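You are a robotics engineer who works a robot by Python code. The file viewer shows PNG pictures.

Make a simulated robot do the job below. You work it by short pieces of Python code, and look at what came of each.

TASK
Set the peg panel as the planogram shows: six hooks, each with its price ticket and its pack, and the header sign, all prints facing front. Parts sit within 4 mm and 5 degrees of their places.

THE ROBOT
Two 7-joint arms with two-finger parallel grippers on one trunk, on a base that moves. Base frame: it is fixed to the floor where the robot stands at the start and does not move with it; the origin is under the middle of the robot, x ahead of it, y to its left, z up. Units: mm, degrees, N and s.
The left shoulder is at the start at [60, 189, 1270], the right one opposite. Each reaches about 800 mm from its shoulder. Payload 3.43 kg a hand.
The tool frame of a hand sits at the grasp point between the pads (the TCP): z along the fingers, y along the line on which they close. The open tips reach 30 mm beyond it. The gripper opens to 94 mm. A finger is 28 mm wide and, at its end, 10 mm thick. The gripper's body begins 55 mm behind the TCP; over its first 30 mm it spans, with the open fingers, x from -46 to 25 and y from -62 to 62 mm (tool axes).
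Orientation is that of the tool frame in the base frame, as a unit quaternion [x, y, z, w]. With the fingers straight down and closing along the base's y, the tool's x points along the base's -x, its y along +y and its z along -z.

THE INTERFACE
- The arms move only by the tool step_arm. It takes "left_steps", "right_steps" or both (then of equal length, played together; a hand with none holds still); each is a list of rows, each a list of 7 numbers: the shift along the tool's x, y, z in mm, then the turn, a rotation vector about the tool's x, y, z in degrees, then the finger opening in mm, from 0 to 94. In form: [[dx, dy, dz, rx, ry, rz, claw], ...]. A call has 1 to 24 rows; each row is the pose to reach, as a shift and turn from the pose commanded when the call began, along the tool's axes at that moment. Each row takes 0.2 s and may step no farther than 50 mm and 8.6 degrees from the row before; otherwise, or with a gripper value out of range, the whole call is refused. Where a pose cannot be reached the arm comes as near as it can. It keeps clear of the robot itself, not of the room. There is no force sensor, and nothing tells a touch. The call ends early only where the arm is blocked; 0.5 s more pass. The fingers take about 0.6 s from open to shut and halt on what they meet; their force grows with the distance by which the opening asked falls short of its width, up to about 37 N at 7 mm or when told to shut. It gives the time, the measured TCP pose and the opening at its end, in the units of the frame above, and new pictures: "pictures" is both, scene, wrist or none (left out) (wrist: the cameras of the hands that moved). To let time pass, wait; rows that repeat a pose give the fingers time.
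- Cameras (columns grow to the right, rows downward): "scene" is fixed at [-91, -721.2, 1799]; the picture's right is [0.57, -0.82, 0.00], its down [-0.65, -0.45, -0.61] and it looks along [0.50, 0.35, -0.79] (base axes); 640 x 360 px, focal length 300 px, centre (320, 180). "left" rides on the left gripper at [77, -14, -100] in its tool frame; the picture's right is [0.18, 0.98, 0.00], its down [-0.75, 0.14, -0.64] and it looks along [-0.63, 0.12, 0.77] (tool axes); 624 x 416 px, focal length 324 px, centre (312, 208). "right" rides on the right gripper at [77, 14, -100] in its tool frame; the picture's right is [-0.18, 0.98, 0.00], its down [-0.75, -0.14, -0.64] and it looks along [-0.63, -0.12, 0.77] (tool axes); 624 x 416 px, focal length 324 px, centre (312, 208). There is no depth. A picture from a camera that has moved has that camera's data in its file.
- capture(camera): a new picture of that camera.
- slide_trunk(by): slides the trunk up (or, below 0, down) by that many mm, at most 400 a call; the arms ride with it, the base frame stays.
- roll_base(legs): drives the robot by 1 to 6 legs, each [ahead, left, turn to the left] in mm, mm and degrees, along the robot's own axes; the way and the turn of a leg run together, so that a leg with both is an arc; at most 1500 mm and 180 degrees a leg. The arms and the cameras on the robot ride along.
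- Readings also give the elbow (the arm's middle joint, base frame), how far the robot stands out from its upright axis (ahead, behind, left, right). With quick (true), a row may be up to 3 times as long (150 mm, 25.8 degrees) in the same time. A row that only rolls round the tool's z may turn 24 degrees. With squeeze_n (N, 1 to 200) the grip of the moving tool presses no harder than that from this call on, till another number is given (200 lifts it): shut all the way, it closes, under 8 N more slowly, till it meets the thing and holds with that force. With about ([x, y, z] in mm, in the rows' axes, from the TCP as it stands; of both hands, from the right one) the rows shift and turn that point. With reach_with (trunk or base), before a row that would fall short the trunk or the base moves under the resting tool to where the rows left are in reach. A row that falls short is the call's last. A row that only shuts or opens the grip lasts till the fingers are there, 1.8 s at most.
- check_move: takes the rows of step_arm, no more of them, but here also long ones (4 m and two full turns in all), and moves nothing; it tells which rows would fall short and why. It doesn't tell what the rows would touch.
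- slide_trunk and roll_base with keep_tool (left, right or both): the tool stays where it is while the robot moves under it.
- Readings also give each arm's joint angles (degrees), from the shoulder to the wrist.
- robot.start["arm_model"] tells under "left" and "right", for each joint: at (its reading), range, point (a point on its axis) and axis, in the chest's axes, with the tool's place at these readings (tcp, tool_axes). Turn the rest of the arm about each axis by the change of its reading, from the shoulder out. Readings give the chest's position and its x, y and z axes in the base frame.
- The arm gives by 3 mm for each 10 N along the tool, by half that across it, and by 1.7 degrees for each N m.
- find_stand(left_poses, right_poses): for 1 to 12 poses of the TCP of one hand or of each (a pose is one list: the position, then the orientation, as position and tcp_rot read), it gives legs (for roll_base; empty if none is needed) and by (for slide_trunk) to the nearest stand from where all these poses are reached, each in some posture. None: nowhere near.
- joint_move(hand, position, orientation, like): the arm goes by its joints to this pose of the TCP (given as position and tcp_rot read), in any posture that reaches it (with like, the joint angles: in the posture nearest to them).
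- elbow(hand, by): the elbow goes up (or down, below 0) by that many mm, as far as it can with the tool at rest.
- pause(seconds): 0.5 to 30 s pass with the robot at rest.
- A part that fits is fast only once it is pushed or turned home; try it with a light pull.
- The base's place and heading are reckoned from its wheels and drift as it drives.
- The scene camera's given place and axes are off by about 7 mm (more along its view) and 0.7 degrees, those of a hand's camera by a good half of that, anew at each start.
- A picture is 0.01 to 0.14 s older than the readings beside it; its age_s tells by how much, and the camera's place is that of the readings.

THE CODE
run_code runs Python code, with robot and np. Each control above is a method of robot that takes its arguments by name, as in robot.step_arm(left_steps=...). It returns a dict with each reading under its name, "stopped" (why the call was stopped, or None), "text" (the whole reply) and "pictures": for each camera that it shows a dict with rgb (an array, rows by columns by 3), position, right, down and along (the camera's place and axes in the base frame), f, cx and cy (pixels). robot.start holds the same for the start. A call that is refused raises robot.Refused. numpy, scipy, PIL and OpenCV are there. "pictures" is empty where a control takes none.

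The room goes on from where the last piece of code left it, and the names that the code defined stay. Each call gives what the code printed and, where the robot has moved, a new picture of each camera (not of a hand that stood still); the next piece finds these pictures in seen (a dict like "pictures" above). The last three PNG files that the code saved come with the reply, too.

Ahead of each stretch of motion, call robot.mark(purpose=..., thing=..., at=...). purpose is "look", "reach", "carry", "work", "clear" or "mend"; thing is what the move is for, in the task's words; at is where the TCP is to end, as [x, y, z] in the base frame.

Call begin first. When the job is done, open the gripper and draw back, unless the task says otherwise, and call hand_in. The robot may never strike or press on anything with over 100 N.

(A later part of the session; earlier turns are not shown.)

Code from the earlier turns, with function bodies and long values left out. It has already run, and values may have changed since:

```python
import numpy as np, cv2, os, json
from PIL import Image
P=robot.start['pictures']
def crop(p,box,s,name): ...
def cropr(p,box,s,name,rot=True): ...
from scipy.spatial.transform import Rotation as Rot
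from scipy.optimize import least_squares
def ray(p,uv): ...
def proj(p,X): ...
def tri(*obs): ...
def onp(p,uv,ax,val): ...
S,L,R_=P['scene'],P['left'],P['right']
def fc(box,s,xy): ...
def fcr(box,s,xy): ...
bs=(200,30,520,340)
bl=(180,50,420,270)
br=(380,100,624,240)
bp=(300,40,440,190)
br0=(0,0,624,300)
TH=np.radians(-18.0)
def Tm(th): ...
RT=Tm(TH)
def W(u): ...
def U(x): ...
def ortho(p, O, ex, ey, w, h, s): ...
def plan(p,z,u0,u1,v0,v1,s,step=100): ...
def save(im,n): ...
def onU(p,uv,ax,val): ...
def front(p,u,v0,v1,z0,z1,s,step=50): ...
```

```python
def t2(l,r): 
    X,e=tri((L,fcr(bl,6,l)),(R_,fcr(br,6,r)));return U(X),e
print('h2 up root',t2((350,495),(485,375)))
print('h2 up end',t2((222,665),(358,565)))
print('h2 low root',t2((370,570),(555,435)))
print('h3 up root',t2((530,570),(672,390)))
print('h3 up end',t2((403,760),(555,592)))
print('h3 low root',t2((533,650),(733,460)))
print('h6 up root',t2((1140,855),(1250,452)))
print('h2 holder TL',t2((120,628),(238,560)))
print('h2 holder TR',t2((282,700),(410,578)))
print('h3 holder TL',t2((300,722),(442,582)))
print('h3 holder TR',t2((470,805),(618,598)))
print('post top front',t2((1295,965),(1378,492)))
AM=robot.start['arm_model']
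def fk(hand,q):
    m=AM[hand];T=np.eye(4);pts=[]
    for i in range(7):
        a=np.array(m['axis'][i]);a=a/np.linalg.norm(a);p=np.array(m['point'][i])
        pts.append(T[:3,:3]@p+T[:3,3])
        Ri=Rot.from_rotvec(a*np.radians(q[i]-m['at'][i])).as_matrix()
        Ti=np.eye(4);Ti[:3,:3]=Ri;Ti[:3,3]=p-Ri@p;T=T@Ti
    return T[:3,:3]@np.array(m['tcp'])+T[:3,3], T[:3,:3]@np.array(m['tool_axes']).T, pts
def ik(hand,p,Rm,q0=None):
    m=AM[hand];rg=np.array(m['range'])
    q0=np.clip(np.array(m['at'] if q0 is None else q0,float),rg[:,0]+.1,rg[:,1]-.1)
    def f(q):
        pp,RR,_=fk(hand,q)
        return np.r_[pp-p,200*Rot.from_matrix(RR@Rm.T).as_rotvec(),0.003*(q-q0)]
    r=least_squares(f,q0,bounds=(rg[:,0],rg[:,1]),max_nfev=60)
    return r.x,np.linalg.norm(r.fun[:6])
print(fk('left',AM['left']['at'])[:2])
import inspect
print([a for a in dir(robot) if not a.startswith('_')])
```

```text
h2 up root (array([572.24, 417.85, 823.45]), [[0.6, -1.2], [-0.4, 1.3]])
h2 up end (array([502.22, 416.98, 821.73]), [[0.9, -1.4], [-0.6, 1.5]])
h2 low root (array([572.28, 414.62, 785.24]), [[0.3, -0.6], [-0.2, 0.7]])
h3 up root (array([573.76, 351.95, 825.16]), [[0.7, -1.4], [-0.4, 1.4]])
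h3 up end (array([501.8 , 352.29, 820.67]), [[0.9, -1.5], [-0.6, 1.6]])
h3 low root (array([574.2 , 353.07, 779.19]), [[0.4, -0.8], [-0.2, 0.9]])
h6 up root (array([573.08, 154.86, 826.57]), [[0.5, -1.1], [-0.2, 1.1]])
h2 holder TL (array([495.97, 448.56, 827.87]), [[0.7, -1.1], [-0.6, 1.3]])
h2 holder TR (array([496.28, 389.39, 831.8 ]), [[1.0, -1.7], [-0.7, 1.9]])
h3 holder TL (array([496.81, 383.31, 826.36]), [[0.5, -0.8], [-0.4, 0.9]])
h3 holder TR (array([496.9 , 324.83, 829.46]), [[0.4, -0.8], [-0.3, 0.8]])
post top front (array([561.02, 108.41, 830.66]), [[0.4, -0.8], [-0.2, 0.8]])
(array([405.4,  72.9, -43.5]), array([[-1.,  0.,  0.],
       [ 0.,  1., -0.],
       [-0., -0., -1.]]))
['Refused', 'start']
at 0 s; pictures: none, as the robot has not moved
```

```python
def Rtool(theta=0,yaw=0,roll=0):
    # in table frame: fingers down, camera towards robot; theta tilts the fingers forward; yaw about vertical; roll about tool z
    R0=np.diag([-1.,1,-1])
    return Rot.from_euler('z',yaw,degrees=True).as_matrix()@Rot.from_euler('y',-theta,degrees=True).as_matrix()@R0@Rot.from_euler('z',roll,degrees=True).as_matrix()
print(Rtool(25))
def test(hand,poses,ub,vb,zc,verbose=False,seeds=None):
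    out=[]
    for p,Rm in poses:
        pc=np.array(p,float)-[ub,vb,zc]
        best=None
        for q0 in (seeds or [[0,30,10,80,0,20,0]]):
            q,e=ik(hand,pc,Rm,q0)
            if best is None or e<best[1]: best=(q,e)
            if e<0.5: break
        out.append(best[1])
        if verbose: print(hand,np.round(p),np.round(best[0]),round(best[1],1))
    return np.round(out,0)
HP=[((534,v,815),Rtool(25)) for v in (155,483)]+[((769,v,z),Rtool(25)) for v,z in ((40,905),(-260,905),(100,1110),(-200,1110))]
TP=[((478,v,775),Rtool(0,90)) for v in (-335,40)]+[((728,v,z),Rtool(0,90)) for v,z in ((40,950),(-260,950),(100,1160),(-200,1160))]
for ub in (150,200,250):
  for vb in (-40,-100):
    for zc in (1150,1250,1330):
        print(ub,vb,zc,test('left',HP,ub,vb,zc),test('right',TP,ub,vb,zc))
```

```text
[[-0.91  0.    0.42]
 [ 0.    1.    0.  ]
 [-0.42  0.   -0.91]]
150 -40 1150 [ 0.  0.  0. 26.  0. 23.] [ 0.  0. 21.  0. 81. 53.]
150 -40 1250 [ 0.  0.  0. 40.  0.  5.] [ 0.  0. 12.  0. 55. 21.]
150 -40 1330 [ 0.  0.  0. 62.  0.  0.] [ 0.  0. 15.  0. 39.  0.]
150 -100 1150 [0. 0. 0. 0. 0. 7.] [ 0.  0. 35.  0. 93. 55.]
150 -100 1250 [ 0.  0.  0. 12.  0.  0.] [ 0.  0. 27.  0. 69. 23.]
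150 -100 1330 [ 0.  0.  0. 33.  0.  0.] [ 0.  0. 33.  0. 55.  3.]
200 -40 1150 [0. 0. 0. 0. 0. 8.] [ 0.  0.  2.  0. 68. 41.]
200 -40 1250 [ 0.  0.  0. 12.  0.  0.] [ 0.  0.  0.  0. 39.  5.]
200 -40 1330 [ 0.  0.  0. 33.  0.  0.] [ 0.  0.  0.  0. 21.  0.]
200 -100 1150 [0. 0. 0. 0. 0. 0.] [ 0.  0. 16.  0. 79. 42.]
200 -100 1250 [0. 0. 0. 0. 0. 0.] [ 0.  0.  6.  0. 53.  7.]
200 -100 1330 [0. 0. 0. 4. 0. 0.] [ 0.  0.  8.  0. 37.  0.]
250 -40 1150 [0. 0. 0. 0. 0. 0.] [ 0.  0.  0.  0. 56. 30.]
250 -40 1250 [0. 0. 0. 0. 0. 0.] [ 0.  0.  0.  0. 25.  0.]
250 -40 1330 [0. 0. 0. 8. 0. 0.] [0. 0. 0. 0. 5. 0.]
250 -100 1150 [0. 0. 0. 0. 0. 0.] [ 0.  0.  0.  0. 67. 32.]
250 -100 1250 [0. 0. 0. 0. 0. 0.] [ 0.  0.  0.  0. 38.  0.]
250 -100 1330 [0. 0. 0. 0. 0. 0.] [ 0.  0.  0.  0. 21.  0.]
at 0 s; pictures: none, as the robot has not moved
```

```python
import pickle
PICS=[]
def pose(r,h): return U(r[h+'_position']), RT.T@Rot.from_quat(r[h+'_tcp_rot']).as_matrix()
def keep(r,tag,pics=None):
    out={}
    for k,p in (pics or r['pictures']).items():
        d=dict(p);d['cam']=k;d['tag']=tag;d['stand']=STAND;d['id']=len(PICS)
        if k!='scene':
            d['tcp']=pose(r,k);d['grip']=r[k+'_grip_width']
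        PICS.append(d);out[k]=d
    return out
STAND=0
keep(robot.start,'start')
robot.mark(purpose='reach',thing='hooks',at=W([656,3,1225]).tolist())
r=robot.roll_base(legs=[[237,-109,-18]])
print(r['text'])
STAND=1
LAST=r
c=robot.capture(camera='left');print(c.keys());print(c['text'])
```

```text
t: 2.5
left_position: [622.2, -199.5, 1224.8]
left_tcp_rot: [0.154, 0.988, 0.001, 0.0]
left_grip_width: 94.2
left_joint angles: [-18.6, 15.9, 2.5, 107.7, 0.0, 53.9, 18.6]
left_elbow: [428.0, -56.8, 1562.1]
right_position: [446.8, -404.8, 1258.1]
right_tcp_rot: [0.154, 0.988, -0.001, -0.001]
right_grip_width: 94.2
right_joint angles: [-2.9, -5.8, -0.6, 131.4, 0.0, 55.1, 2.9]
right_elbow: [210.4, -340.5, 1589.0]
trunk travel left (down, up): [-842.0, 148.0]
robot x, y, heading: [209.8, -144.0, -17.8]
stands out: [457.0, 248.0, 271.0, 261.0]
chest position: [213.6, -145.7, 1270.9]
chest axes: [[0.9524, -0.3049, -0.0011], [0.3049, 0.9524, 0.0004], [0.0009, -0.0008, 1.0]]
dict_keys(['stopped', 'text', 'taken', 'pictures'])
taken
at 2 s; pictures: scene, right, left
```

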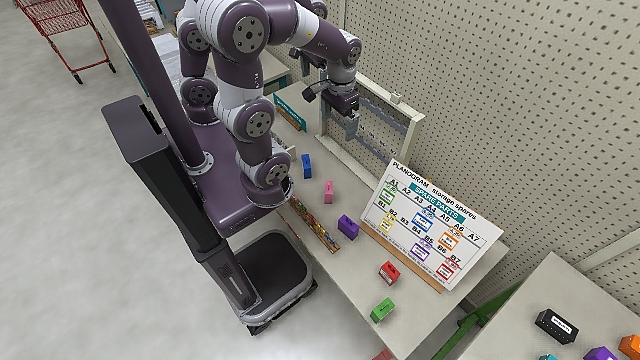

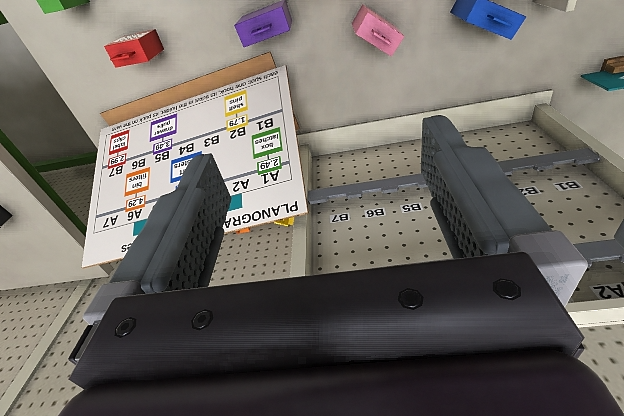

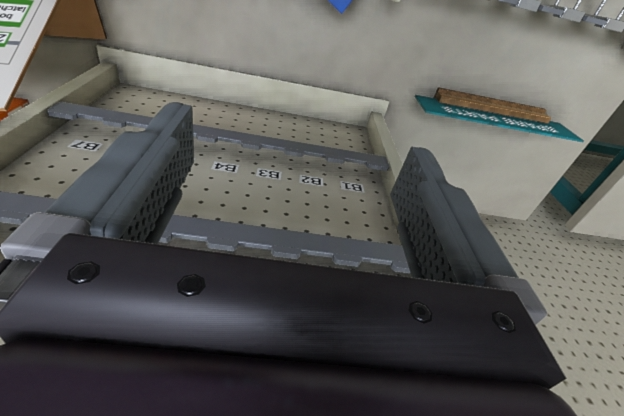

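```python
def snap(tag,cams=('left','right')):
    pics={k:robot.capture(camera=k)['pictures'][k] for k in cams}
    o=keep(LAST,tag,pics)
    print(tag,{k:v['id'] for k,v in o.items()})
    return o
s1=snap('stand1',('left','right','scene'))
for k in ('left','right'):
    p=s1[k];tp,tR=p['tcp']
    print(k,tp,'cam in tool',(U(p['position'])-tp)@tR, np.round(np.array([U(p[a])@tR for a in ('right','down','along')]),4).tolist())
    p=PICS[[q['cam'] for q in PICS].index(k)];tp,tR=p['tcp']
    print(k,tp,'cam in tool',(U(p['position'])-tp)@tR, np.round(np.array([U(p[a])@tR for a in ('right','down','along')]),4).tolist())
cropr(s1['right'],(0,0,624,300),2.5,'a.png')
cropr(s1['left'],(0,0,624,300),2.5,'b.png')
cropr(s1['right'],(200,170,340,270),10,'c.png')
```

```text
stand1 {'left': 3, 'right': 4, 'scene': 5}
left [ 653.4     2.53 1224.8 ] cam in tool [  78.05  -15.18 -100.71] [[0.1829, 0.9831, 0.0015], [-0.7548, 0.1415, -0.6405], [-0.6298, 0.1161, 0.768]]
left [ 363.92  194.79 1225.  ] cam in tool [  75.47  -14.35 -100.25] [[0.1853, 0.9826, -0.0], [-0.7521, 0.1418, -0.6436], [-0.6325, 0.1193, 0.7653]]
right [ 550.02 -246.92 1258.1 ] cam in tool [ 76.74  14.05 -97.6 ] [[-0.1841, 0.9829, -0.0034], [-0.7551, -0.1436, -0.6396], [-0.6293, -0.1152, 0.7686]]
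right [ 342.42  -75.27 1256.9 ] cam in tool [ 76.5  14.8 -99.1] [[-0.1856, 0.9826, -0.0001], [-0.7546, -0.1426, -0.6405], [-0.6294, -0.1188, 0.7679]]
at 2 s; pictures: a.png, b.png, c.png
```

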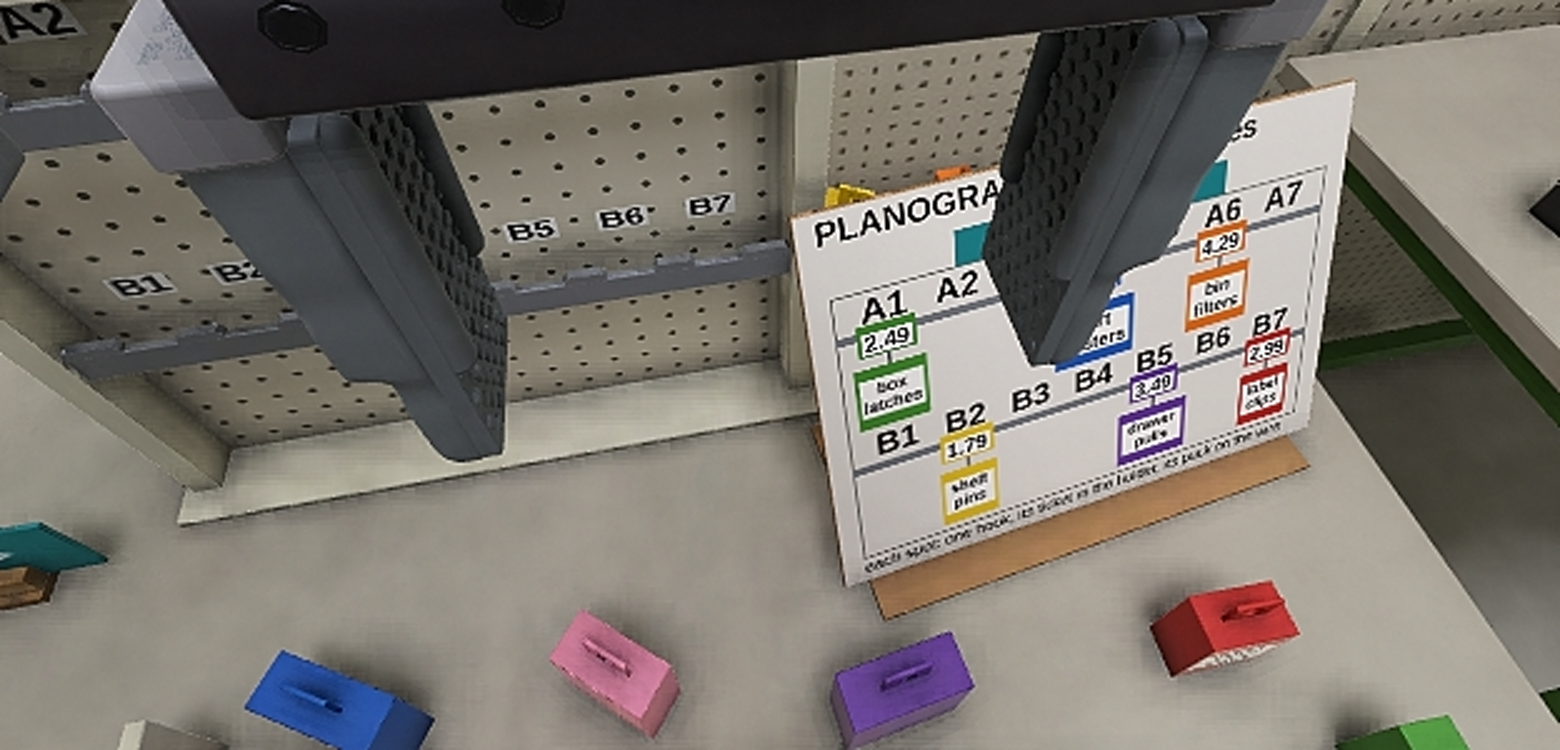

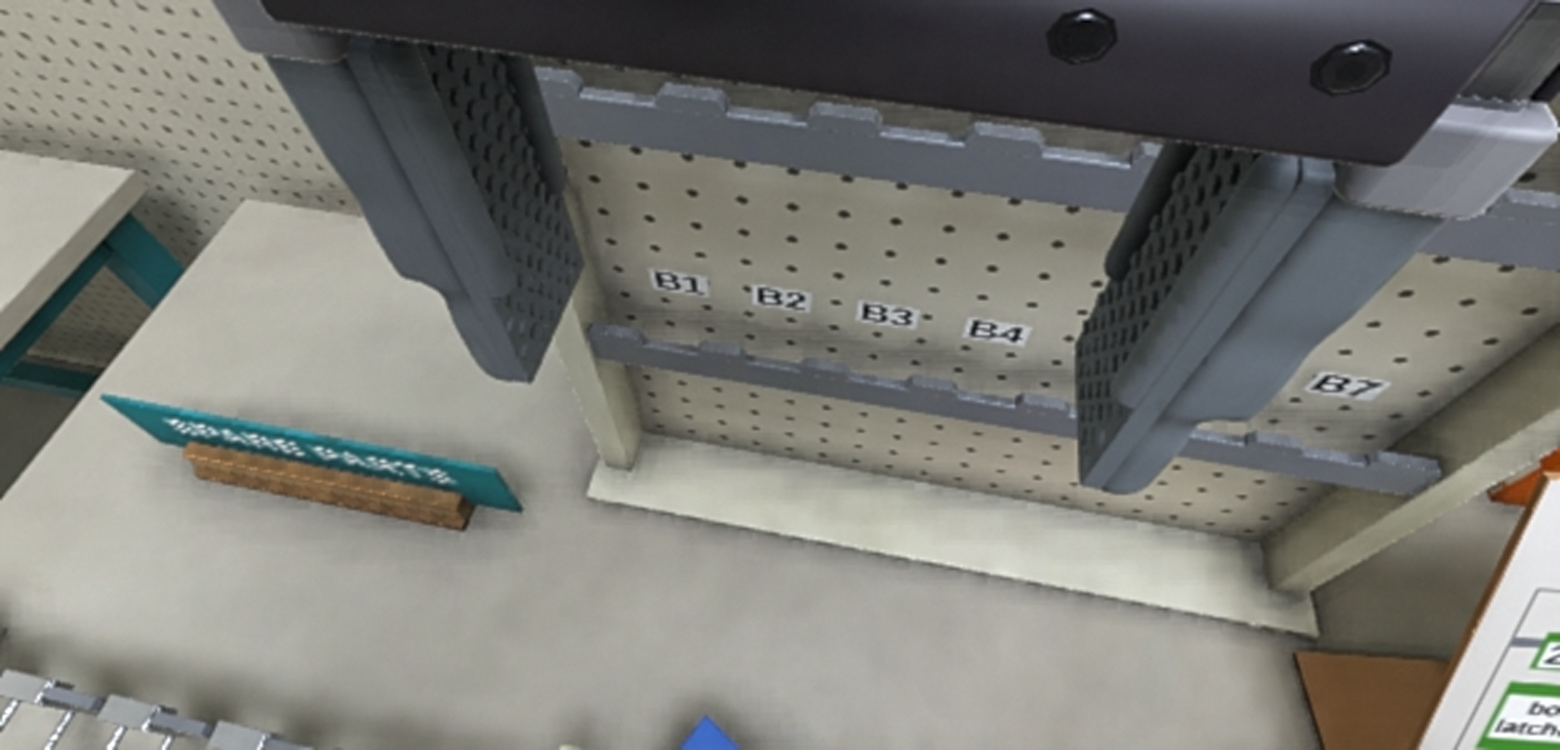

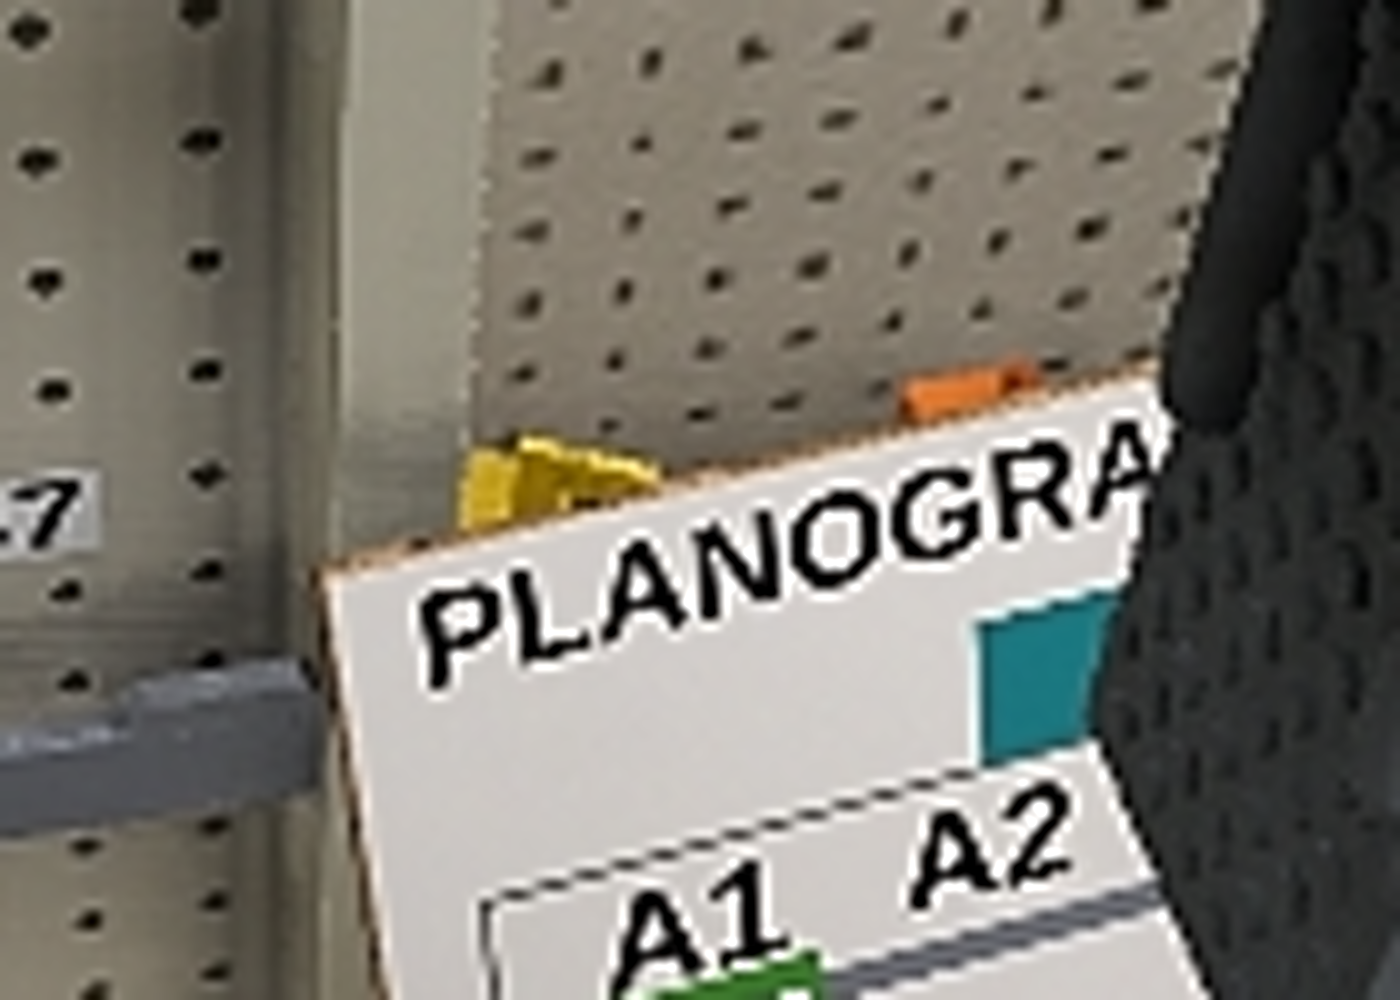

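```python
np.set_printoptions(precision=4)
for p in PICS:
    if p['cam']!='scene': print(p['id'],p['cam'],U(p['position']),U(p['right']),U(p['along']),p['tcp'][0])
for k in ('left','right'):
    p=seen[k];print(k,U(p['position']),U(p['right']),U(p['along']))
np.set_printoptions(precision=2)
R1=s1['right'];L1=s1['left']
b=(200,170,340,270)
for n,a,c in [('yellow tab',(429,179),fcr(b,10,(590,455))),('orange',(452,196),fcr(b,10,(1020,370))),('plTL',fc(bs,4,(770,515)),fcr(b,10,(322,572))),('plTR',fc(bs,4,(1216,805)),fcr(br0,2.5,(1356,80))),('plBL',fc(bs,4,(640,752)),fcr(br0,2.5,(846,586)))]:
    X,e=tri((S,a),(R1,c));print(n,U(X),e)
```

```text
1 right [ 265.0898  -84.8349 1356.    ] [-0.1271  0.9919  0.0001] [ 0.6353  0.0815 -0.7679] [ 342.4191  -75.2707 1256.9   ]
2 left [ 296.6913  158.0165 1325.4   ] [-0.4781  0.8782  0.0004] [ 0.5638  0.3073 -0.7666] [ 363.9178  194.7905 1225.    ]
3 left [ 575.4507  -13.2231 1325.5   ] [-0.1877  0.9822  0.0005] [ 0.629   0.1207 -0.768 ] [ 653.3963    2.5346 1224.8   ]
4 right [ 473.3769 -233.0235 1355.8   ] [0.1793 0.9837 0.0008] [ 0.6285 -0.1138 -0.7694] [ 550.0221 -246.9189 1258.1   ]
left [ 575.4507  -13.2231 1325.5   ] [-0.1877  0.9822  0.0005] [ 0.629   0.1207 -0.768 ]
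right [ 473.3769 -233.0235 1355.8   ] [0.1793 0.9837 0.0008] [ 0.6285 -0.1138 -0.7694]
yellow tab [ 944.63 -387.93  826.35] [[-0.5, 0.6], [0.3, 1.4]]
orange [ 961.2  -495.71  815.09] [[-0.4, 0.4], [0.2, 0.9]]
plTL [ 787.62 -296.5   980.7 ] [[0.0, -0.1], [-0.0, -0.2]]
plTR [ 838.81 -710.41  985.45] [[-0.2, 0.2], [0.1, 0.4]]
plBL [ 645.04 -314.14  725.73] [[-0.7, 0.3], [-0.3, 1.8]]
at 2 s; pictures: none, as the robot has not moved
```

```python
def mount(h):
    sg=-1 if h=='left' else 1
    t=np.array([77,14.4*sg,-100.]); al=np.array([-0.630,-0.1178*sg,0.7676]);al/=np.linalg.norm(al)
    ri=np.cross([0,0,-1.],al); ri=ri/np.linalg.norm(ri)
    if ri[1]<0: ri=-ri
    return t,np.array([ri,np.cross(al,ri),al]).T
def camU(p):
    Rc=np.array([U(p['right']),U(p['down']),U(p['along'])]).T
    u_,_,vt=np.linalg.svd(Rc)
    return U(p['position']),u_@vt
def tcp_of(p):
    c,Rc=camU(p);t,Rm=mount(p['cam']);Rt=Rc@Rm.T
    return c-Rt@t,Rt
def rv(Ra,Rb): return np.degrees(Rot.from_matrix(Ra.T@Rb).as_rotvec())
def lerp(a,b,t):
    return (a[0]+(b[0]-a[0])*t, a[1]@Rot.from_rotvec(np.radians(rv(a[1],b[1]))*t).as_matrix(), a[2]+(b[2]-a[2])*t)
def wp(p,Rm,g,v=46,r=40): return dict(p=np.array(p,float),R=np.array(Rm),g=float(g),v=v,r=r)
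def traj(start,wps,acc=22.):
    N=[start]+[(w['p'],w['R'],w['g']) for w in wps]
    Ls=[max(np.linalg.norm(N[i+1][0]-N[i][0]),np.linalg.norm(rv(N[i][1],N[i+1][1]))*46/8.,abs(N[i+1][2]-N[i][2])*0.3,1e-3) for i in range(len(wps))]
    rr=[0]+[min(wps[i]['r'],Ls[i]*.5,Ls[i+1]*.5) for i in range(len(wps)-1)]+[0]
    D=[N[0]];V=[0]
    for i in range(len(wps)):
        a,b=rr[i]/Ls[i],1-rr[i+1]/Ls[i]
        n=max(2,int(Ls[i]*(b-a)/2))
        for t in np.linspace(a,b,n+1)[1:]: D.append(lerp(N[i],N[i+1],t));V.append(wps[i]['v'])
        if rr[i+1]>0:
            A=lerp(N[i],N[i+1],b);B=lerp(N[i+1],N[i+2],rr[i+2-1]/Ls[i+1])
            for t in np.linspace(0,1,max(3,int(rr[i+1])))[1:]:
                D.append(lerp(lerp(A,N[i+1],t),lerp(N[i+1],B,t),t));V.append(wps[i]['v']*(1-t)+wps[i+1]['v']*t)
    ds=np.array([max(np.linalg.norm(D[i+1][0]-D[i][0]),np.linalg.norm(rv(D[i][1],D[i+1][1]))*46/8.,abs(D[i+1][2]-D[i][2])*0.3,1e-6) for i in range(len(D)-1)])
    V=np.array(V,float);V[0]=V[-1]=2
    for i in range(len(ds)): V[i+1]=min(V[i+1],np.sqrt(V[i]**2+2*acc*ds[i]))
    for i in range(len(ds)-1,-1,-1): V[i]=min(V[i],np.sqrt(V[i+1]**2+2*acc*ds[i]))
    T=np.r_[0,np.cumsum(ds/((V[1:]+V[:-1])/2))]
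    return D,T
def sample(D,T,n):
    out=[]
    for t in np.linspace(0,T[-1],n+1)[1:]:
        i=min(np.searchsorted(T,t,side='right')-1,len(D)-2)
        out.append(lerp(D[i],D[i+1],np.clip((t-T[i])/(T[i+1]-T[i]),0,1)))
    return out
def torows(c,ps): return [[float(x) for x in np.round(np.r_[c[1].T@(p-c[0]),rv(c[1],Rm),np.clip(g,0,94)],3)] for p,Rm,g in ps]
CMD={};MEAS={};CUR={}
def refresh(tag,hands=('left','right'),sync=()):
    o=snap(tag,hands)
    for h in hands:
        CUR[h]=o[h];MEAS[h]=tcp_of(o[h])
        if h in sync or h not in CMD: CMD[h]=(MEAS[h][0],MEAS[h][1],CMD[h][2] if h in CMD else 94.)
    return o
def status(hands=('left','right')):
    for h in hands:
        print(' ',h,'meas',MEAS[h][0],'-cmd',MEAS[h][0]-CMD[h][0],'rot',rv(CMD[h][1],MEAS[h][1]),'grip',LAST[h+'_grip_width'],'q',LAST[h+'_joint angles'])
def go(tag,left=None,right=None,check=False,sync=True,stretch=True,**kw):
    global LAST
    plans={h:w for h,w in (('left',left),('right',right)) if w}
    st={h:((MEAS[h][0],MEAS[h][1],CMD[h][2]) if sync is True or (sync and h in sync) else CMD[h]) for h in plans}
    tr={h:traj(st[h],plans[h]) for h in plans}
    ns={h:max(1,int(np.ceil(tr[h][1][-1]-0.05))) for h in plans};n=max(ns.values())
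    ps={}
    for h in plans:
        m=n if stretch else ns[h]
        ps[h]=sample(*tr[h],m);ps[h]+=[ps[h][-1]]*(n-m)
    if check:
        idx=np.unique(np.linspace(0,n-1,min(n,24)).round().astype(int))
        c=robot.check_move(**{h+'_steps':torows(st[h],[ps[h][i] for i in idx]) for h in plans});print(n,'rows:',c['text']);return ps
    k=int(np.ceil(n/24));cuts=np.linspace(0,n,k+1).round().astype(int)
    for a,b in zip(cuts[:-1],cuts[1:]):
        LAST=robot.step_arm(**{h+'_steps':torows(st[h],ps[h][a:b]) for h in plans},**kw)
        for h in plans: st[h]=CMD[h]=ps[h][b-1]
        if LAST['stopped']: print('STOPPED',LAST['text']);break
    print(n,'rows, t',LAST['t'])
    refresh(tag);status(tuple(plans))
    return LAST
refresh('stand1b');status()
print(mount('left'))
Rh=Rtool(25);Rtk=Rtool(0,90)
print(Rtk)
go('x',left=[wp([490,155,915],Rh,94)],right=[wp([478,-273,880],Rtk,40)],check=True);
```

```text
stand1b {'left': 6, 'right': 7}
  left meas [ 652.33    1.53 1225.46] -cmd [0. 0. 0.] rot [0. 0. 0.] grip 94.2 q [-18.6, 15.9, 2.5, 107.7, 0.0, 53.9, 18.6]
  right meas [ 550.18 -246.94 1255.58] -cmd [0. 0. 0.] rot [0. 0. 0.] grip 94.2 q [-2.9, -5.8, -0.6, 131.4, 0.0, 55.1, 2.9]
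(array([  77. ,  -14.4, -100. ]), array([[ 0.18, -0.75, -0.63],
       [ 0.98,  0.14,  0.12],
       [ 0.  , -0.64,  0.77]]))
[[-0. -1.  0.]
 [-1.  0.  0.]
 [ 0.  0. -1.]]
14 rows: left hand would fall short: row 10, 11, 12, 13, 14 (row 10: joint 2, 5 at its end (1 is at the shoulder); short by 35.0 mm and 3.0 degrees; the last pose is in reach with the trunk moved by 100.0 mm; with reach_with the robot looks for a place from which the rows are in reach)
at 2 s; pictures: scene
```

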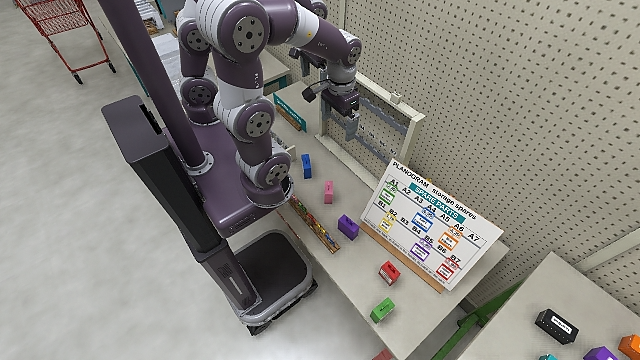

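```python
def test2(hand,poses,ub,vb,zc):
    for p,Rm in poses:
        pc=np.array(p,float)-[ub,vb,zc]
        w=pc-205*Rm[:,2]-np.array([59,189 if hand=='left' else -189,0])
        q1=np.degrees(np.arctan2(w[1],w[0]))*(1 if hand=='left' else -1)
        q,e=ik(hand,pc,Rm,[q1,40,10,90,0,0,0])
        pts=fk(hand,q)[2]
        print(hand,np.round(p),'q',np.round(q),'err',round(e,1),'elbow',np.round(pts[3]+[ub,vb,zc]),'wrist',np.round(pts[5]+[ub,vb,zc]))
print(U(LAST['chest position']))
for zc in (1270,1340,1400):
    print(zc)
    test2('left',[((490,155,915),Rh),((534,155,815),Rh),((534,155,880),Rh),((534,286,815),Rh),((534,483,815),Rh),((769,40,905),Rh),((769,-260,905),Rh)],248,-72,zc)
    test2('right',[((478,-273,880),Rtk),((478,-273,775),Rtk),((478,-22,775),Rtk),((728,40,950),Rtk),((728,100,1160),Rtk)],248,-72,zc)
```

```text
[ 248.17  -72.56 1270.9 ]
1270
left [490 155 915] q [ 21.  40.  61. 120. -10. -64. -15.] err 0.0 elbow [ 541.  209. 1330.] wrist [ 403.  155. 1101.]
left [534 155 815] q [ 15.  63.  52. 100.  -7. -59. -10.] err 0.0 elbow [ 569.  188. 1243.] wrist [ 447.  155. 1001.]
left [534 155 880] q [ 15.  48.  53. 112.  -7. -58. -10.] err 0.0 elbow [ 565.  187. 1310.] wrist [ 447.  155. 1066.]
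left [534 286 815] q [ 50.  65.  40.  97. -29. -42. -25.] err 0.0 elbow [ 491.  339. 1265.] wrist [ 447.  286. 1001.]
left [534 483 815] q [ 69.  83.   4.  84. -88. -23.  20.] err 0.0 elbow [ 421.  414. 1263.] wrist [ 447.  483. 1001.]
left [769  40 905] q [-12.  60.  18.  92.  19. -15.  -8.] err 0.0 elbow [ 600.   57. 1350.] wrist [ 682.   40. 1091.]
left [ 769 -260  905] q [ -45.   88.   -6.   54.  144.  -30. -105.] err 0.0 elbow [ 533. -110. 1263.] wrist [ 682. -260. 1091.]
right [ 478 -273  880] q [  4.  48.  44. 118.  -0. -30. -94.] err 0.0 elbow [ 582. -281. 1337.] wrist [ 478. -273. 1085.]
right [ 478 -273  775] q [  4.  71.  42.  98.  -0. -31. -94.] err 0.0 elbow [ 588. -281. 1229.] wrist [ 478. -273.  980.]
right [478 -22 775] q [-54.  73.  27.  88.  -0.  -9. -35.] err 0.0 elbow [ 482.  -15. 1253.] wrist [478. -22. 980.]
right [728  40 950] q [-36.  71.   3.  65.   0.  42. -55.] err 0.0 elbow [ 561.  -79. 1334.] wrist [ 728.   40. 1155.]
right [ 728  100 1160] q [-41.  55. -12.  75.   0.  55. -49.] err 27.2 elbow [ 508.  -88. 1453.] wrist [ 701.   77. 1357.]
1340
left [490 155 915] q [ 21.  57.  60. 105. -10. -66. -16.] err 0.0 elbow [ 548.  212. 1325.] wrist [ 403.  155. 1101.]
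left [534 155 815] q [ 15.  80.  46.  87.  -7. -58. -10.] err 0.0 elbow [ 562.  186. 1246.] wrist [ 447.  155. 1001.]
left [534 155 880] q [ 15.  65.  51.  99.  -7. -59. -10.] err 0.0 elbow [ 568.  188. 1308.] wrist [ 447.  155. 1066.]
left [534 286 815] q [ 50.  80.  36.  85. -29. -41. -25.] err 0.0 elbow [ 488.  336. 1266.] wrist [ 447.  286. 1001.]
left [534 483 815] q [ 69.  98.   1.  71. -92. -23.  25.] err 0.0 elbow [ 417.  406. 1260.] wrist [ 447.  483. 1001.]
left [769  40 905] q [-12.  72.  18.  81.  17. -17.  -6.] err 0.0 elbow [ 610.   55. 1353.] wrist [ 682.   40. 1091.]
left [ 769 -260  905] q [ -45.  106.   -9.   34.  148.  -35. -111.] err 0.0 elbow [ 523. -100. 1243.] wrist [ 682. -260. 1091.]
right [ 478 -273  880] q [  4.  61.  48. 102.  -0. -30. -94.] err 0.0 elbow [ 584. -281. 1336.] wrist [ 478. -273. 1085.]
right [ 478 -273  775] q [  4.  86.  37.  85.  -0. -29. -94.] err 0.0 elbow [ 578. -280. 1234.] wrist [ 478. -273.  980.]
right [478 -22 775] q [-54.  89.  23.  75.  -0.  -7. -35.] err 0.0 elbow [ 478.  -22. 1253.] wrist [478. -22. 980.]
right [728  40 950] q [-36.  83.   2.  56.   0.  39. -55.] err 0.0 elbow [ 566.  -75. 1342.] wrist [ 728.   40. 1155.]
right [ 728  100 1160] q [-41.  65. -12.  69.   0.  55. -49.] err 11.7 elbow [ 528.  -71. 1476.] wrist [ 716.   90. 1362.]
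1400
left [490 155 915] q [ 21.  72.  56.  94. -10. -65. -16.] err 0.0 elbow [ 545.  211. 1327.] wrist [ 403.  155. 1101.]
left [534 155 815] q [ 15.  95.  39.  76.  -8. -54.  -9.] err 0.0 elbow [ 548.  182. 1253.] wrist [ 447.  155. 1001.]
left [534 155 880] q [ 15.  79.  47.  88.  -7. -58. -10.] err 0.0 elbow [ 563.  186. 1311.] wrist [ 447.  155. 1066.]
left [534 286 815] q [ 50.  95.  29.  74. -31. -39. -22.] err 0.0 elbow [ 479.  325. 1269.] wrist [ 447.  286. 1001.]
left [534 483 815] q [  69.  113.   -3.   54. -105.  -24.   39.] err 0.0 elbow [ 408.  382. 1251.] wrist [ 447.  483. 1001.]
left [769  40 905] q [-12.  85.  16.  71.  17. -17.  -6.] err 0.0 elbow [ 609.   55. 1353.] wrist [ 682.   40. 1091.]
left [ 769 -260  905] q [ -45.  121.  -12.   20.  150.  -34. -113.] err 18.0 elbow [ 503.  -77. 1236.] wrist [ 669. -242. 1096.]
right [ 478 -273  880] q [  4.  76.  41.  94.  -0. -31. -94.] err 0.0 elbow [ 586. -281. 1335.] wrist [ 478. -273. 1085.]
right [ 478 -273  775] q [  4. 101.  30.  73.  -0. -25. -94.] err 0.0 elbow [ 559. -279. 1240.] wrist [ 478. -273.  980.]
right [478 -22 775] q [-54. 103.  18.  62.  -1.  -3. -35.] err 0.0 elbow [ 466.  -39. 1252.] wrist [478. -22. 980.]
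right [728  40 950] q [-36.  96.  -2.  44.   0.  41. -55.] err 0.0 elbow [ 562.  -78. 1336.] wrist [ 728.   40. 1155.]
right [ 728  100 1160] q [-41.  74. -12.  63.   0.  55. -49.] err 2.1 elbow [ 541.  -60. 1489.] wrist [ 726.   98. 1365.]
at 2 s; pictures: none, as the robot has not moved
```

```python
def chest():
    ax=np.array(LAST['chest axes']);yaw=np.degrees(np.arctan2(ax[0][1],ax[0][0]))-np.degrees(TH)
    return U(LAST['chest position']),Rot.from_euler('z',yaw,degrees=True).as_matrix()
def ikU(h,p,Rm,q0=None):
    c,Rc=chest();pc=Rc.T@(np.array(p,float)-c);Rl=Rc.T@Rm
    if q0 is None:
        w=pc-205*Rl[:,2]-np.array([59,189 if h=='left' else -189,0])
        q0=[np.degrees(np.arctan2(w[1],w[0]))*(1 if h=='left' else -1),50,20,90,0,0,0]
    return ik(h,pc,Rl,q0)
def fkU(h,q):
    c,Rc=chest();p,Rm,_=fk(h,q);return Rc@p+c,Rc@Rm
def jpath(h,A,B,qa=None,qb0=None,n=8,v=46,show=True):
    # A,B: (p,R,g); joint interpolation, corrected at the ends
    qa=np.array(LAST[h+'_joint angles'] if qa is None else qa,float)
    qb,e=ikU(h,B[0],B[1],qb0)
    fa,fb=fkU(h,qa),fkU(h,qb);out=[]
    for t in np.linspace(0,1,n+1)[1:]:
        p,Rm=fkU(h,qa+(qb-qa)*t)
        p=p+(A[0]-fa[0])*(1-t)+(np.array(B[0])-fb[0])*t
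        Rm=Rm@Rot.from_rotvec(np.radians(rv(fa[1],A[1])*(1-t)+rv(fb[1],B[1])*t)).as_matrix()
        out.append(wp(p,Rm,A[2]+(B[2]-A[2])*t,v=v))
    if show: print(h,'qb',np.round(qb),'err',round(e,1),[np.round(w['p']).astype(int).tolist() for w in out])
    return out
def now(h): return (MEAS[h][0],MEAS[h][1],CMD[h][2])
for tgt in ([490,155,915],[515,155,900],[534,155,890]):
    pl=jpath('left',now('left'),(tgt,Rh,94))
    go('x',left=pl,check=True)
```

```text
left qb [ 21.  39.  61. 119. -10. -64. -15.] err 0.0 [[672, 32, 1161], [676, 66, 1100], [666, 97, 1044], [644, 124, 997], [612, 144, 959], [573, 156, 932], [531, 159, 918], [490, 155, 915]]
12 rows: left hand would fall short: row 11, 12 (row 11: the arm would meet the robot's body; short by 16.0 mm and 1.0 degrees; the last pose is in reach with the trunk moved by 100.0 mm; with reach_with the robot looks for a place from which the rows are in reach)
left qb [ 17.  43.  57. 116.  -8. -60. -12.] err 0.0 [[674, 28, 1162], [681, 58, 1102], [676, 87, 1046], [658, 113, 998], [630, 134, 958], [595, 148, 927], [556, 155, 908], [515, 155, 900]]
12 rows: left hand would fall short: row 12 (row 12: the arm would meet the robot's body; short by 11.0 mm and 1.0 degrees; the last pose is in reach with the trunk moved by 50.0 mm; with reach_with the robot looks for a place from which the rows are in reach)
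left qb [ 15.  45.  55. 113.  -8. -57. -10.] err 0.0 [[675, 26, 1164], [685, 53, 1104], [682, 81, 1048], [668, 106, 999], [643, 127, 957], [611, 143, 925], [574, 152, 902], [534, 155, 890]]
12 rows: every row is in reach
at 2 s; pictures: scene
```

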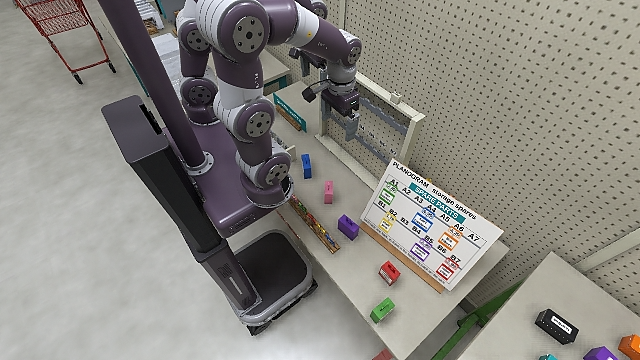

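```python
def mark(purpose,thing,p): robot.mark(purpose=purpose,thing=thing,at=[float(x) for x in W(p)])
pl=jpath('left',now('left'),([534,155,892],Rh,70),show=False)
pr=[wp([490,-262,960],Rtool(0,45),70)]
go('x',left=pl,right=pr,check=True)
mark('reach','hook and yellow price ticket',[534,155,892])
go('pre1',left=pl,right=pr)
cropr(CUR['left'],(0,0,624,300),2.5,'a.png')
cropr(CUR['right'],(0,0,624,300),2.5,'b.png')
```

```text
12 rows: right hand would fall short: row 8, 9, 10, 11, 12 (row 8: the arm would meet the robot's body; short by 5.0 mm and 1.0 degrees; another posture of the arm reaches the last pose; with reach_with the robot looks for a place from which the rows are in reach)
12 rows, t 5.0
pre1 {'left': 8, 'right': 9}
  left meas [613.37 142.09 926.05] -cmd [ 79.37 -12.91  34.05] rot [0.71 6.82 1.05] grip 76.2 q [5.9, 42.6, 32.5, 117.6, -4.8, -30.9, -2.9]
  right meas [ 507.51 -257.41 1045.53] -cmd [17.51  4.59 85.53] rot [-0.01  0.05 13.21] grip 74.0 q [-0.7, 14.0, 25.2, 141.0, -3.2, -0.3, -27.7]
at 5 s; pictures: scene, right, left, a.png, b.png
```

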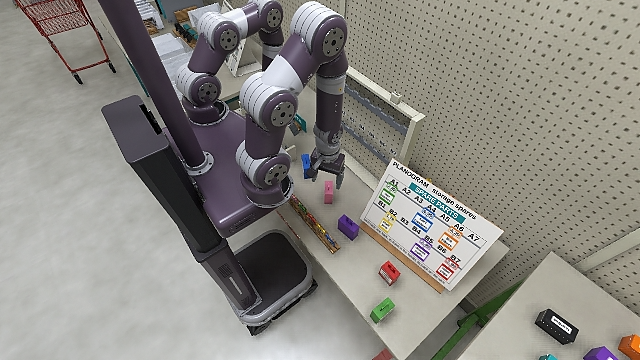

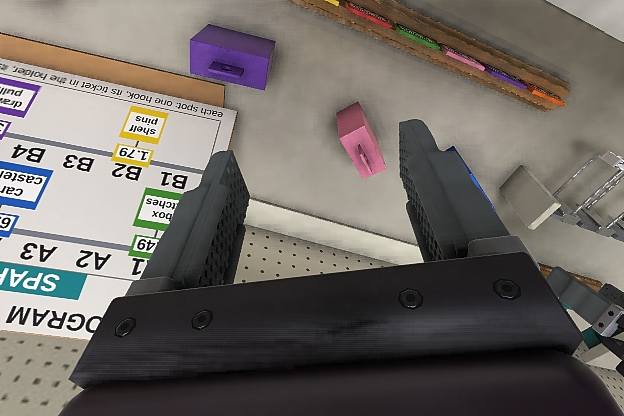

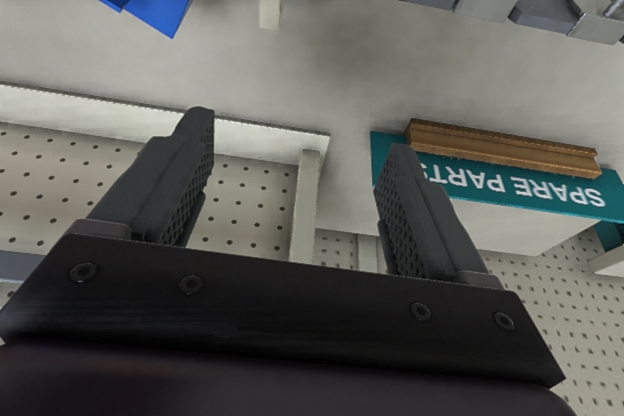

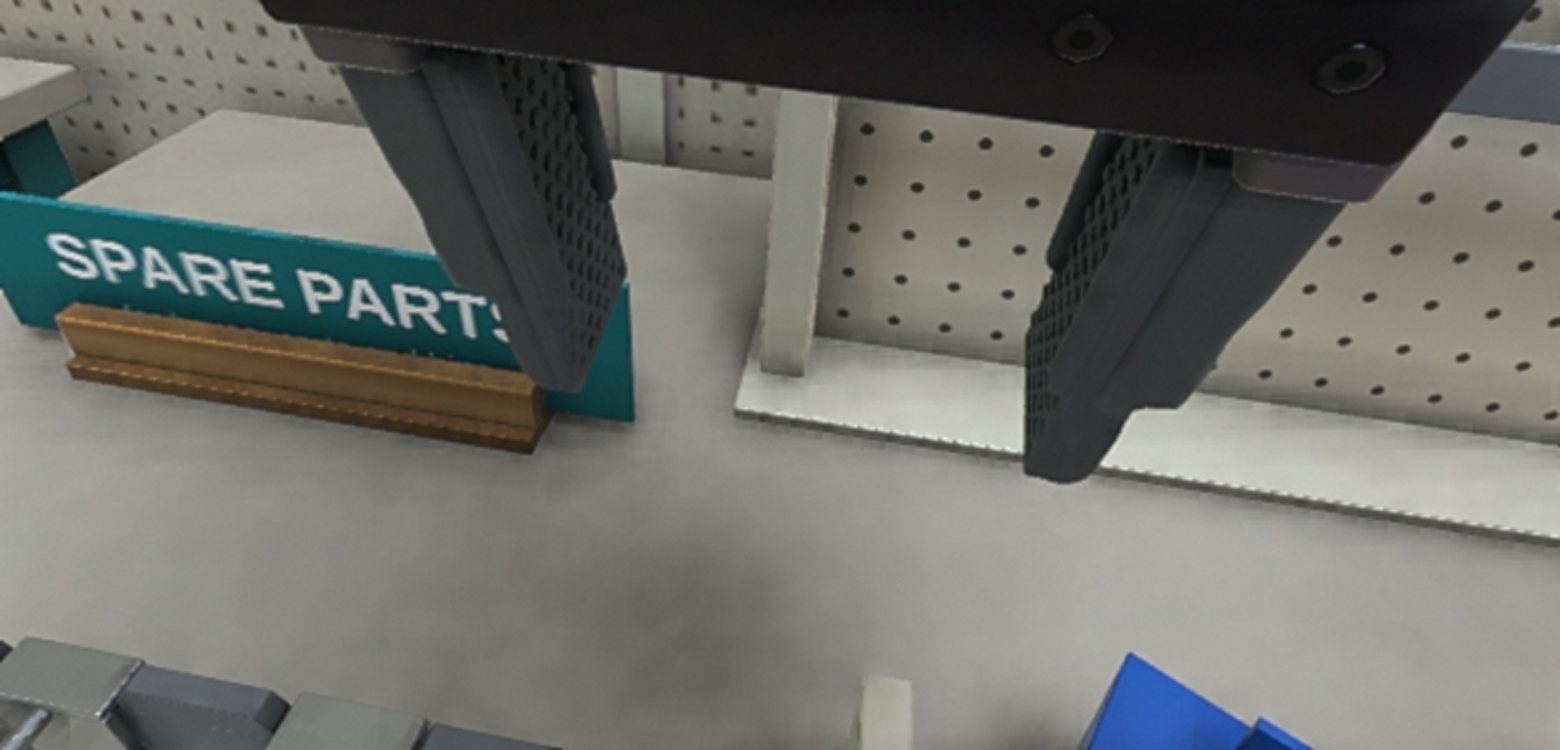

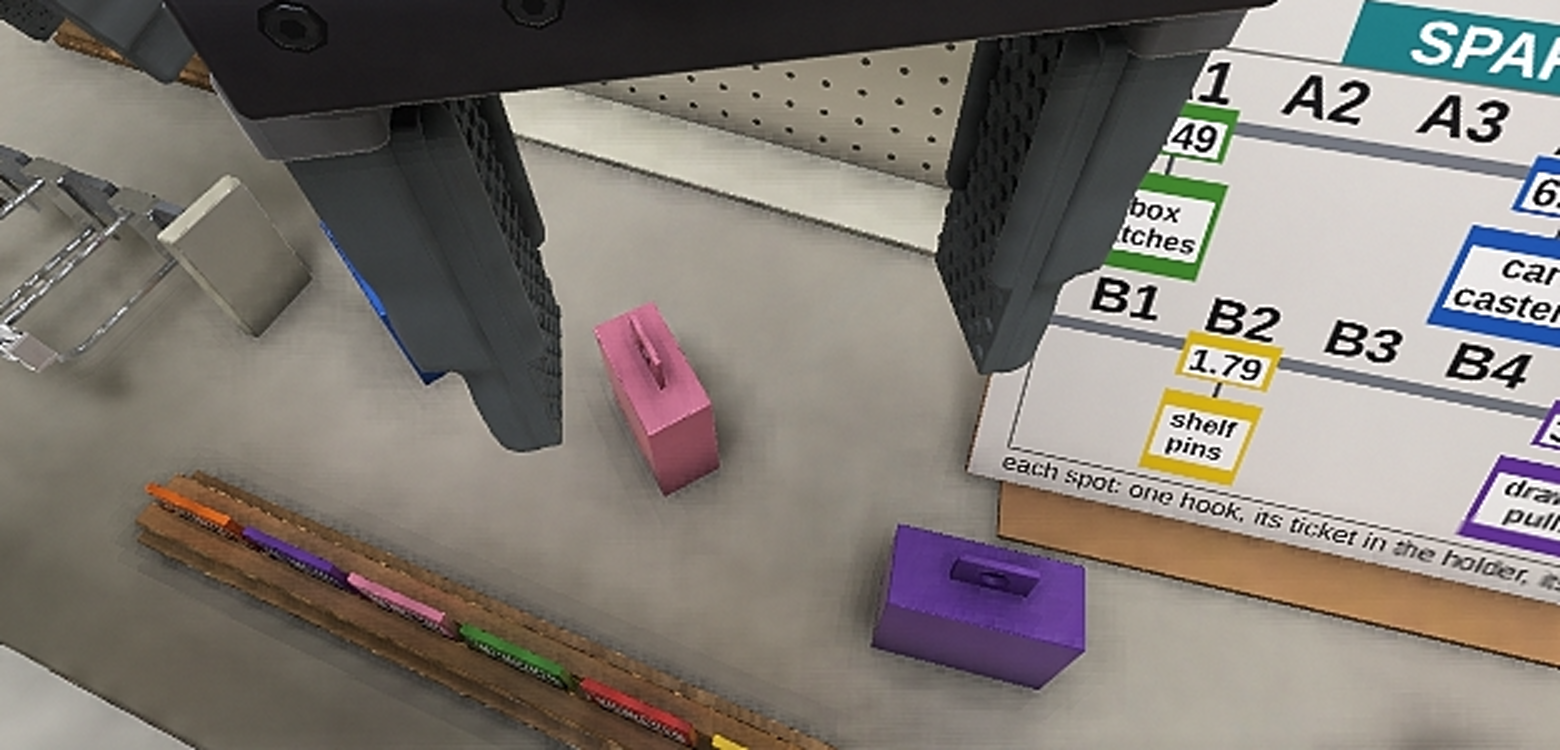

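```python
print(LAST['text'])
for h in ('left','right'): CMD[h]=(MEAS[h][0],MEAS[h][1],float(LAST[h+'_grip_width']))
# calibrated camera machinery (table frame)
CAL={'left':np.zeros(6),'right':np.zeros(6),'scene':np.zeros(6)}
SOFF={0:np.zeros(3),1:np.zeros(3)}
def cam(p,cal=None,soff=None):
    cal=CAL if cal is None else cal; soff=SOFF if soff is None else soff
    if '_c' not in p: p['_c']=camU(p)
    c,Rc=p['_c'];d=cal[p['cam']]
    c=c+Rc@d[:3];Rc=Rc@Rot.from_rotvec(np.radians(d[3:])).as_matrix()
    if p['cam']!='scene':
        s=soff.get(p['stand'],np.zeros(3))
        if s.any():
            Rz=Tm(np.radians(s[2]));c0=np.array([600,0,0.]);c=Rz@(c-c0)+c0+[s[0],s[1],0];Rc=Rz@Rc
    return c,Rc
def pj(p,X,cr=None):
    c,Rc=cam(p) if cr is None else cr
    d=(np.asarray(X,float)-c)@Rc
    return np.stack([p['cx']+p['f']*d[...,0]/d[...,2],p['cy']+p['f']*d[...,1]/d[...,2]],-1)
def rayU(p,uv):
    c,Rc=cam(p);d=Rc@np.array([(uv[0]-p['cx'])/p['f'],(uv[1]-p['cy'])/p['f'],1]);return c,d/np.linalg.norm(d)
def hit(p,uv,ax,val):
    o,d=rayU(p,uv);return o+d*(val-o[ax])/d[ax]
def triU(*obs):
    A=np.zeros((3,3));b=np.zeros(3)
    for p,uv in obs:
        o,d=rayU(p,uv);M=np.eye(3)-np.outer(d,d);A+=M;b+=M@o
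    X=np.linalg.solve(A,b)
    X=least_squares(lambda X:np.concatenate([pj(p,X)-uv for p,uv in obs]),X).x
    return X,[np.round(pj(p,X)-uv,1).tolist() for p,uv in obs]
def warp(p,O,ex,ey,w,h,s):
    xs,ys=np.meshgrid((np.arange(int(w*s))+.5)/s,(np.arange(int(h*s))+.5)/s)
    X=np.asarray(O,float)+xs[...,None]*np.asarray(ex,float)+ys[...,None]*np.asarray(ey,float)
    uv=pj(p,X)-0.5
    return cv2.remap(np.ascontiguousarray(p['rgb']).astype(np.uint8),uv[...,0].astype(np.float32),uv[...,1].astype(np.float32),cv2.INTER_CUBIC)
def grid(im,a0,a1,b0,b1,s,step):
    im=im.copy()
    for b in np.arange(np.ceil(b0/step)*step,b1,step):
        y=int((b1-b)*s);cv2.putText(im,'%d'%b,(2,y+4),0,0.45,(255,0,0),1)
        for a in np.arange(np.ceil(a0/step)*step,a1,step): cv2.drawMarker(im,(int((a1-a)*s),y),(255,0,0),cv2.MARKER_CROSS,5,1)
    for a in np.arange(np.ceil(a0/step)*step,a1,step):
        cv2.putText(im,'%d'%a,(int((a1-a)*s)-14,14),0,0.45,(255,0,0),1)
    return im
def vfront(p,u,v0,v1,z0,z1,s,step=50): return grid(warp(p,[u,v1,z1],[0,-1,0],[0,0,-1],v1-v0,z1-z0,s),v0,v1,z0,z1,s,step)
def vplan(p,z,u0,u1,v0,v1,s,step=50): return grid(warp(p,[u1,v1,z],[0,-1,0],[-1,0,0],v1-v0,u1-u0,s),v0,v1,u0,u1,s,step)
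def vside(p,v,u0,u1,z0,z1,s,step=10): return grid(warp(p,[u1,v,z1],[-1,0,0],[0,0,-1],u1-u0,z1-z0,s),u0,u1,z0,z1,s,step)
ims=[vfront(PICS[i],845,-330,180,720,1130,1.5) for i in (3,4,8,9,1,0)]
save(np.vstack([np.hstack(ims[:2]),np.hstack(ims[2:4])]),'a.png');save(np.hstack(ims[4:]),'b.png')
```

```text
t: 5.0
left_position: [627.8, -54.3, 926.3]
left_tcp_rot: [0.166, 0.974, -0.028, 0.155]
left_grip_width: 76.2
left_joint angles: [5.9, 42.6, 32.5, 117.6, -4.8, -30.9, -2.9]
left_elbow: [590.0, -37.7, 1392.1]
right_position: [403.3, -401.0, 1048.1]
right_tcp_rot: [-0.12, 0.993, 0.001, -0.001]
right_grip_width: 74.0
right_joint angles: [-0.7, 14.0, 25.2, 141.0, -3.2, -0.3, -27.7]
right_elbow: [370.6, -391.2, 1524.8]
right hand out of reach, approached as far as the arm can: row 9 (row 9: the arm would meet the robot's body; short by 34.0 mm and 5.0 degrees)
left joints allow a turn about the tool's z of: [170.0, -170.0]
right joints allow a turn about the tool's z of: [0.0, -300.0]
trunk travel left (down, up): [-842.0, 148.0]
robot x, y, heading: [209.7, -143.9, -17.7]
stands out: [394.0, 248.0, 266.0, 261.0]
chest position: [213.0, -144.1, 1267.2]
chest axes: [[0.9524, -0.3048, -0.0017], [0.3048, 0.9524, 0.0001], [0.0016, -0.0006, 1.0]]
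at 5 s; pictures: a.png, b.png
```

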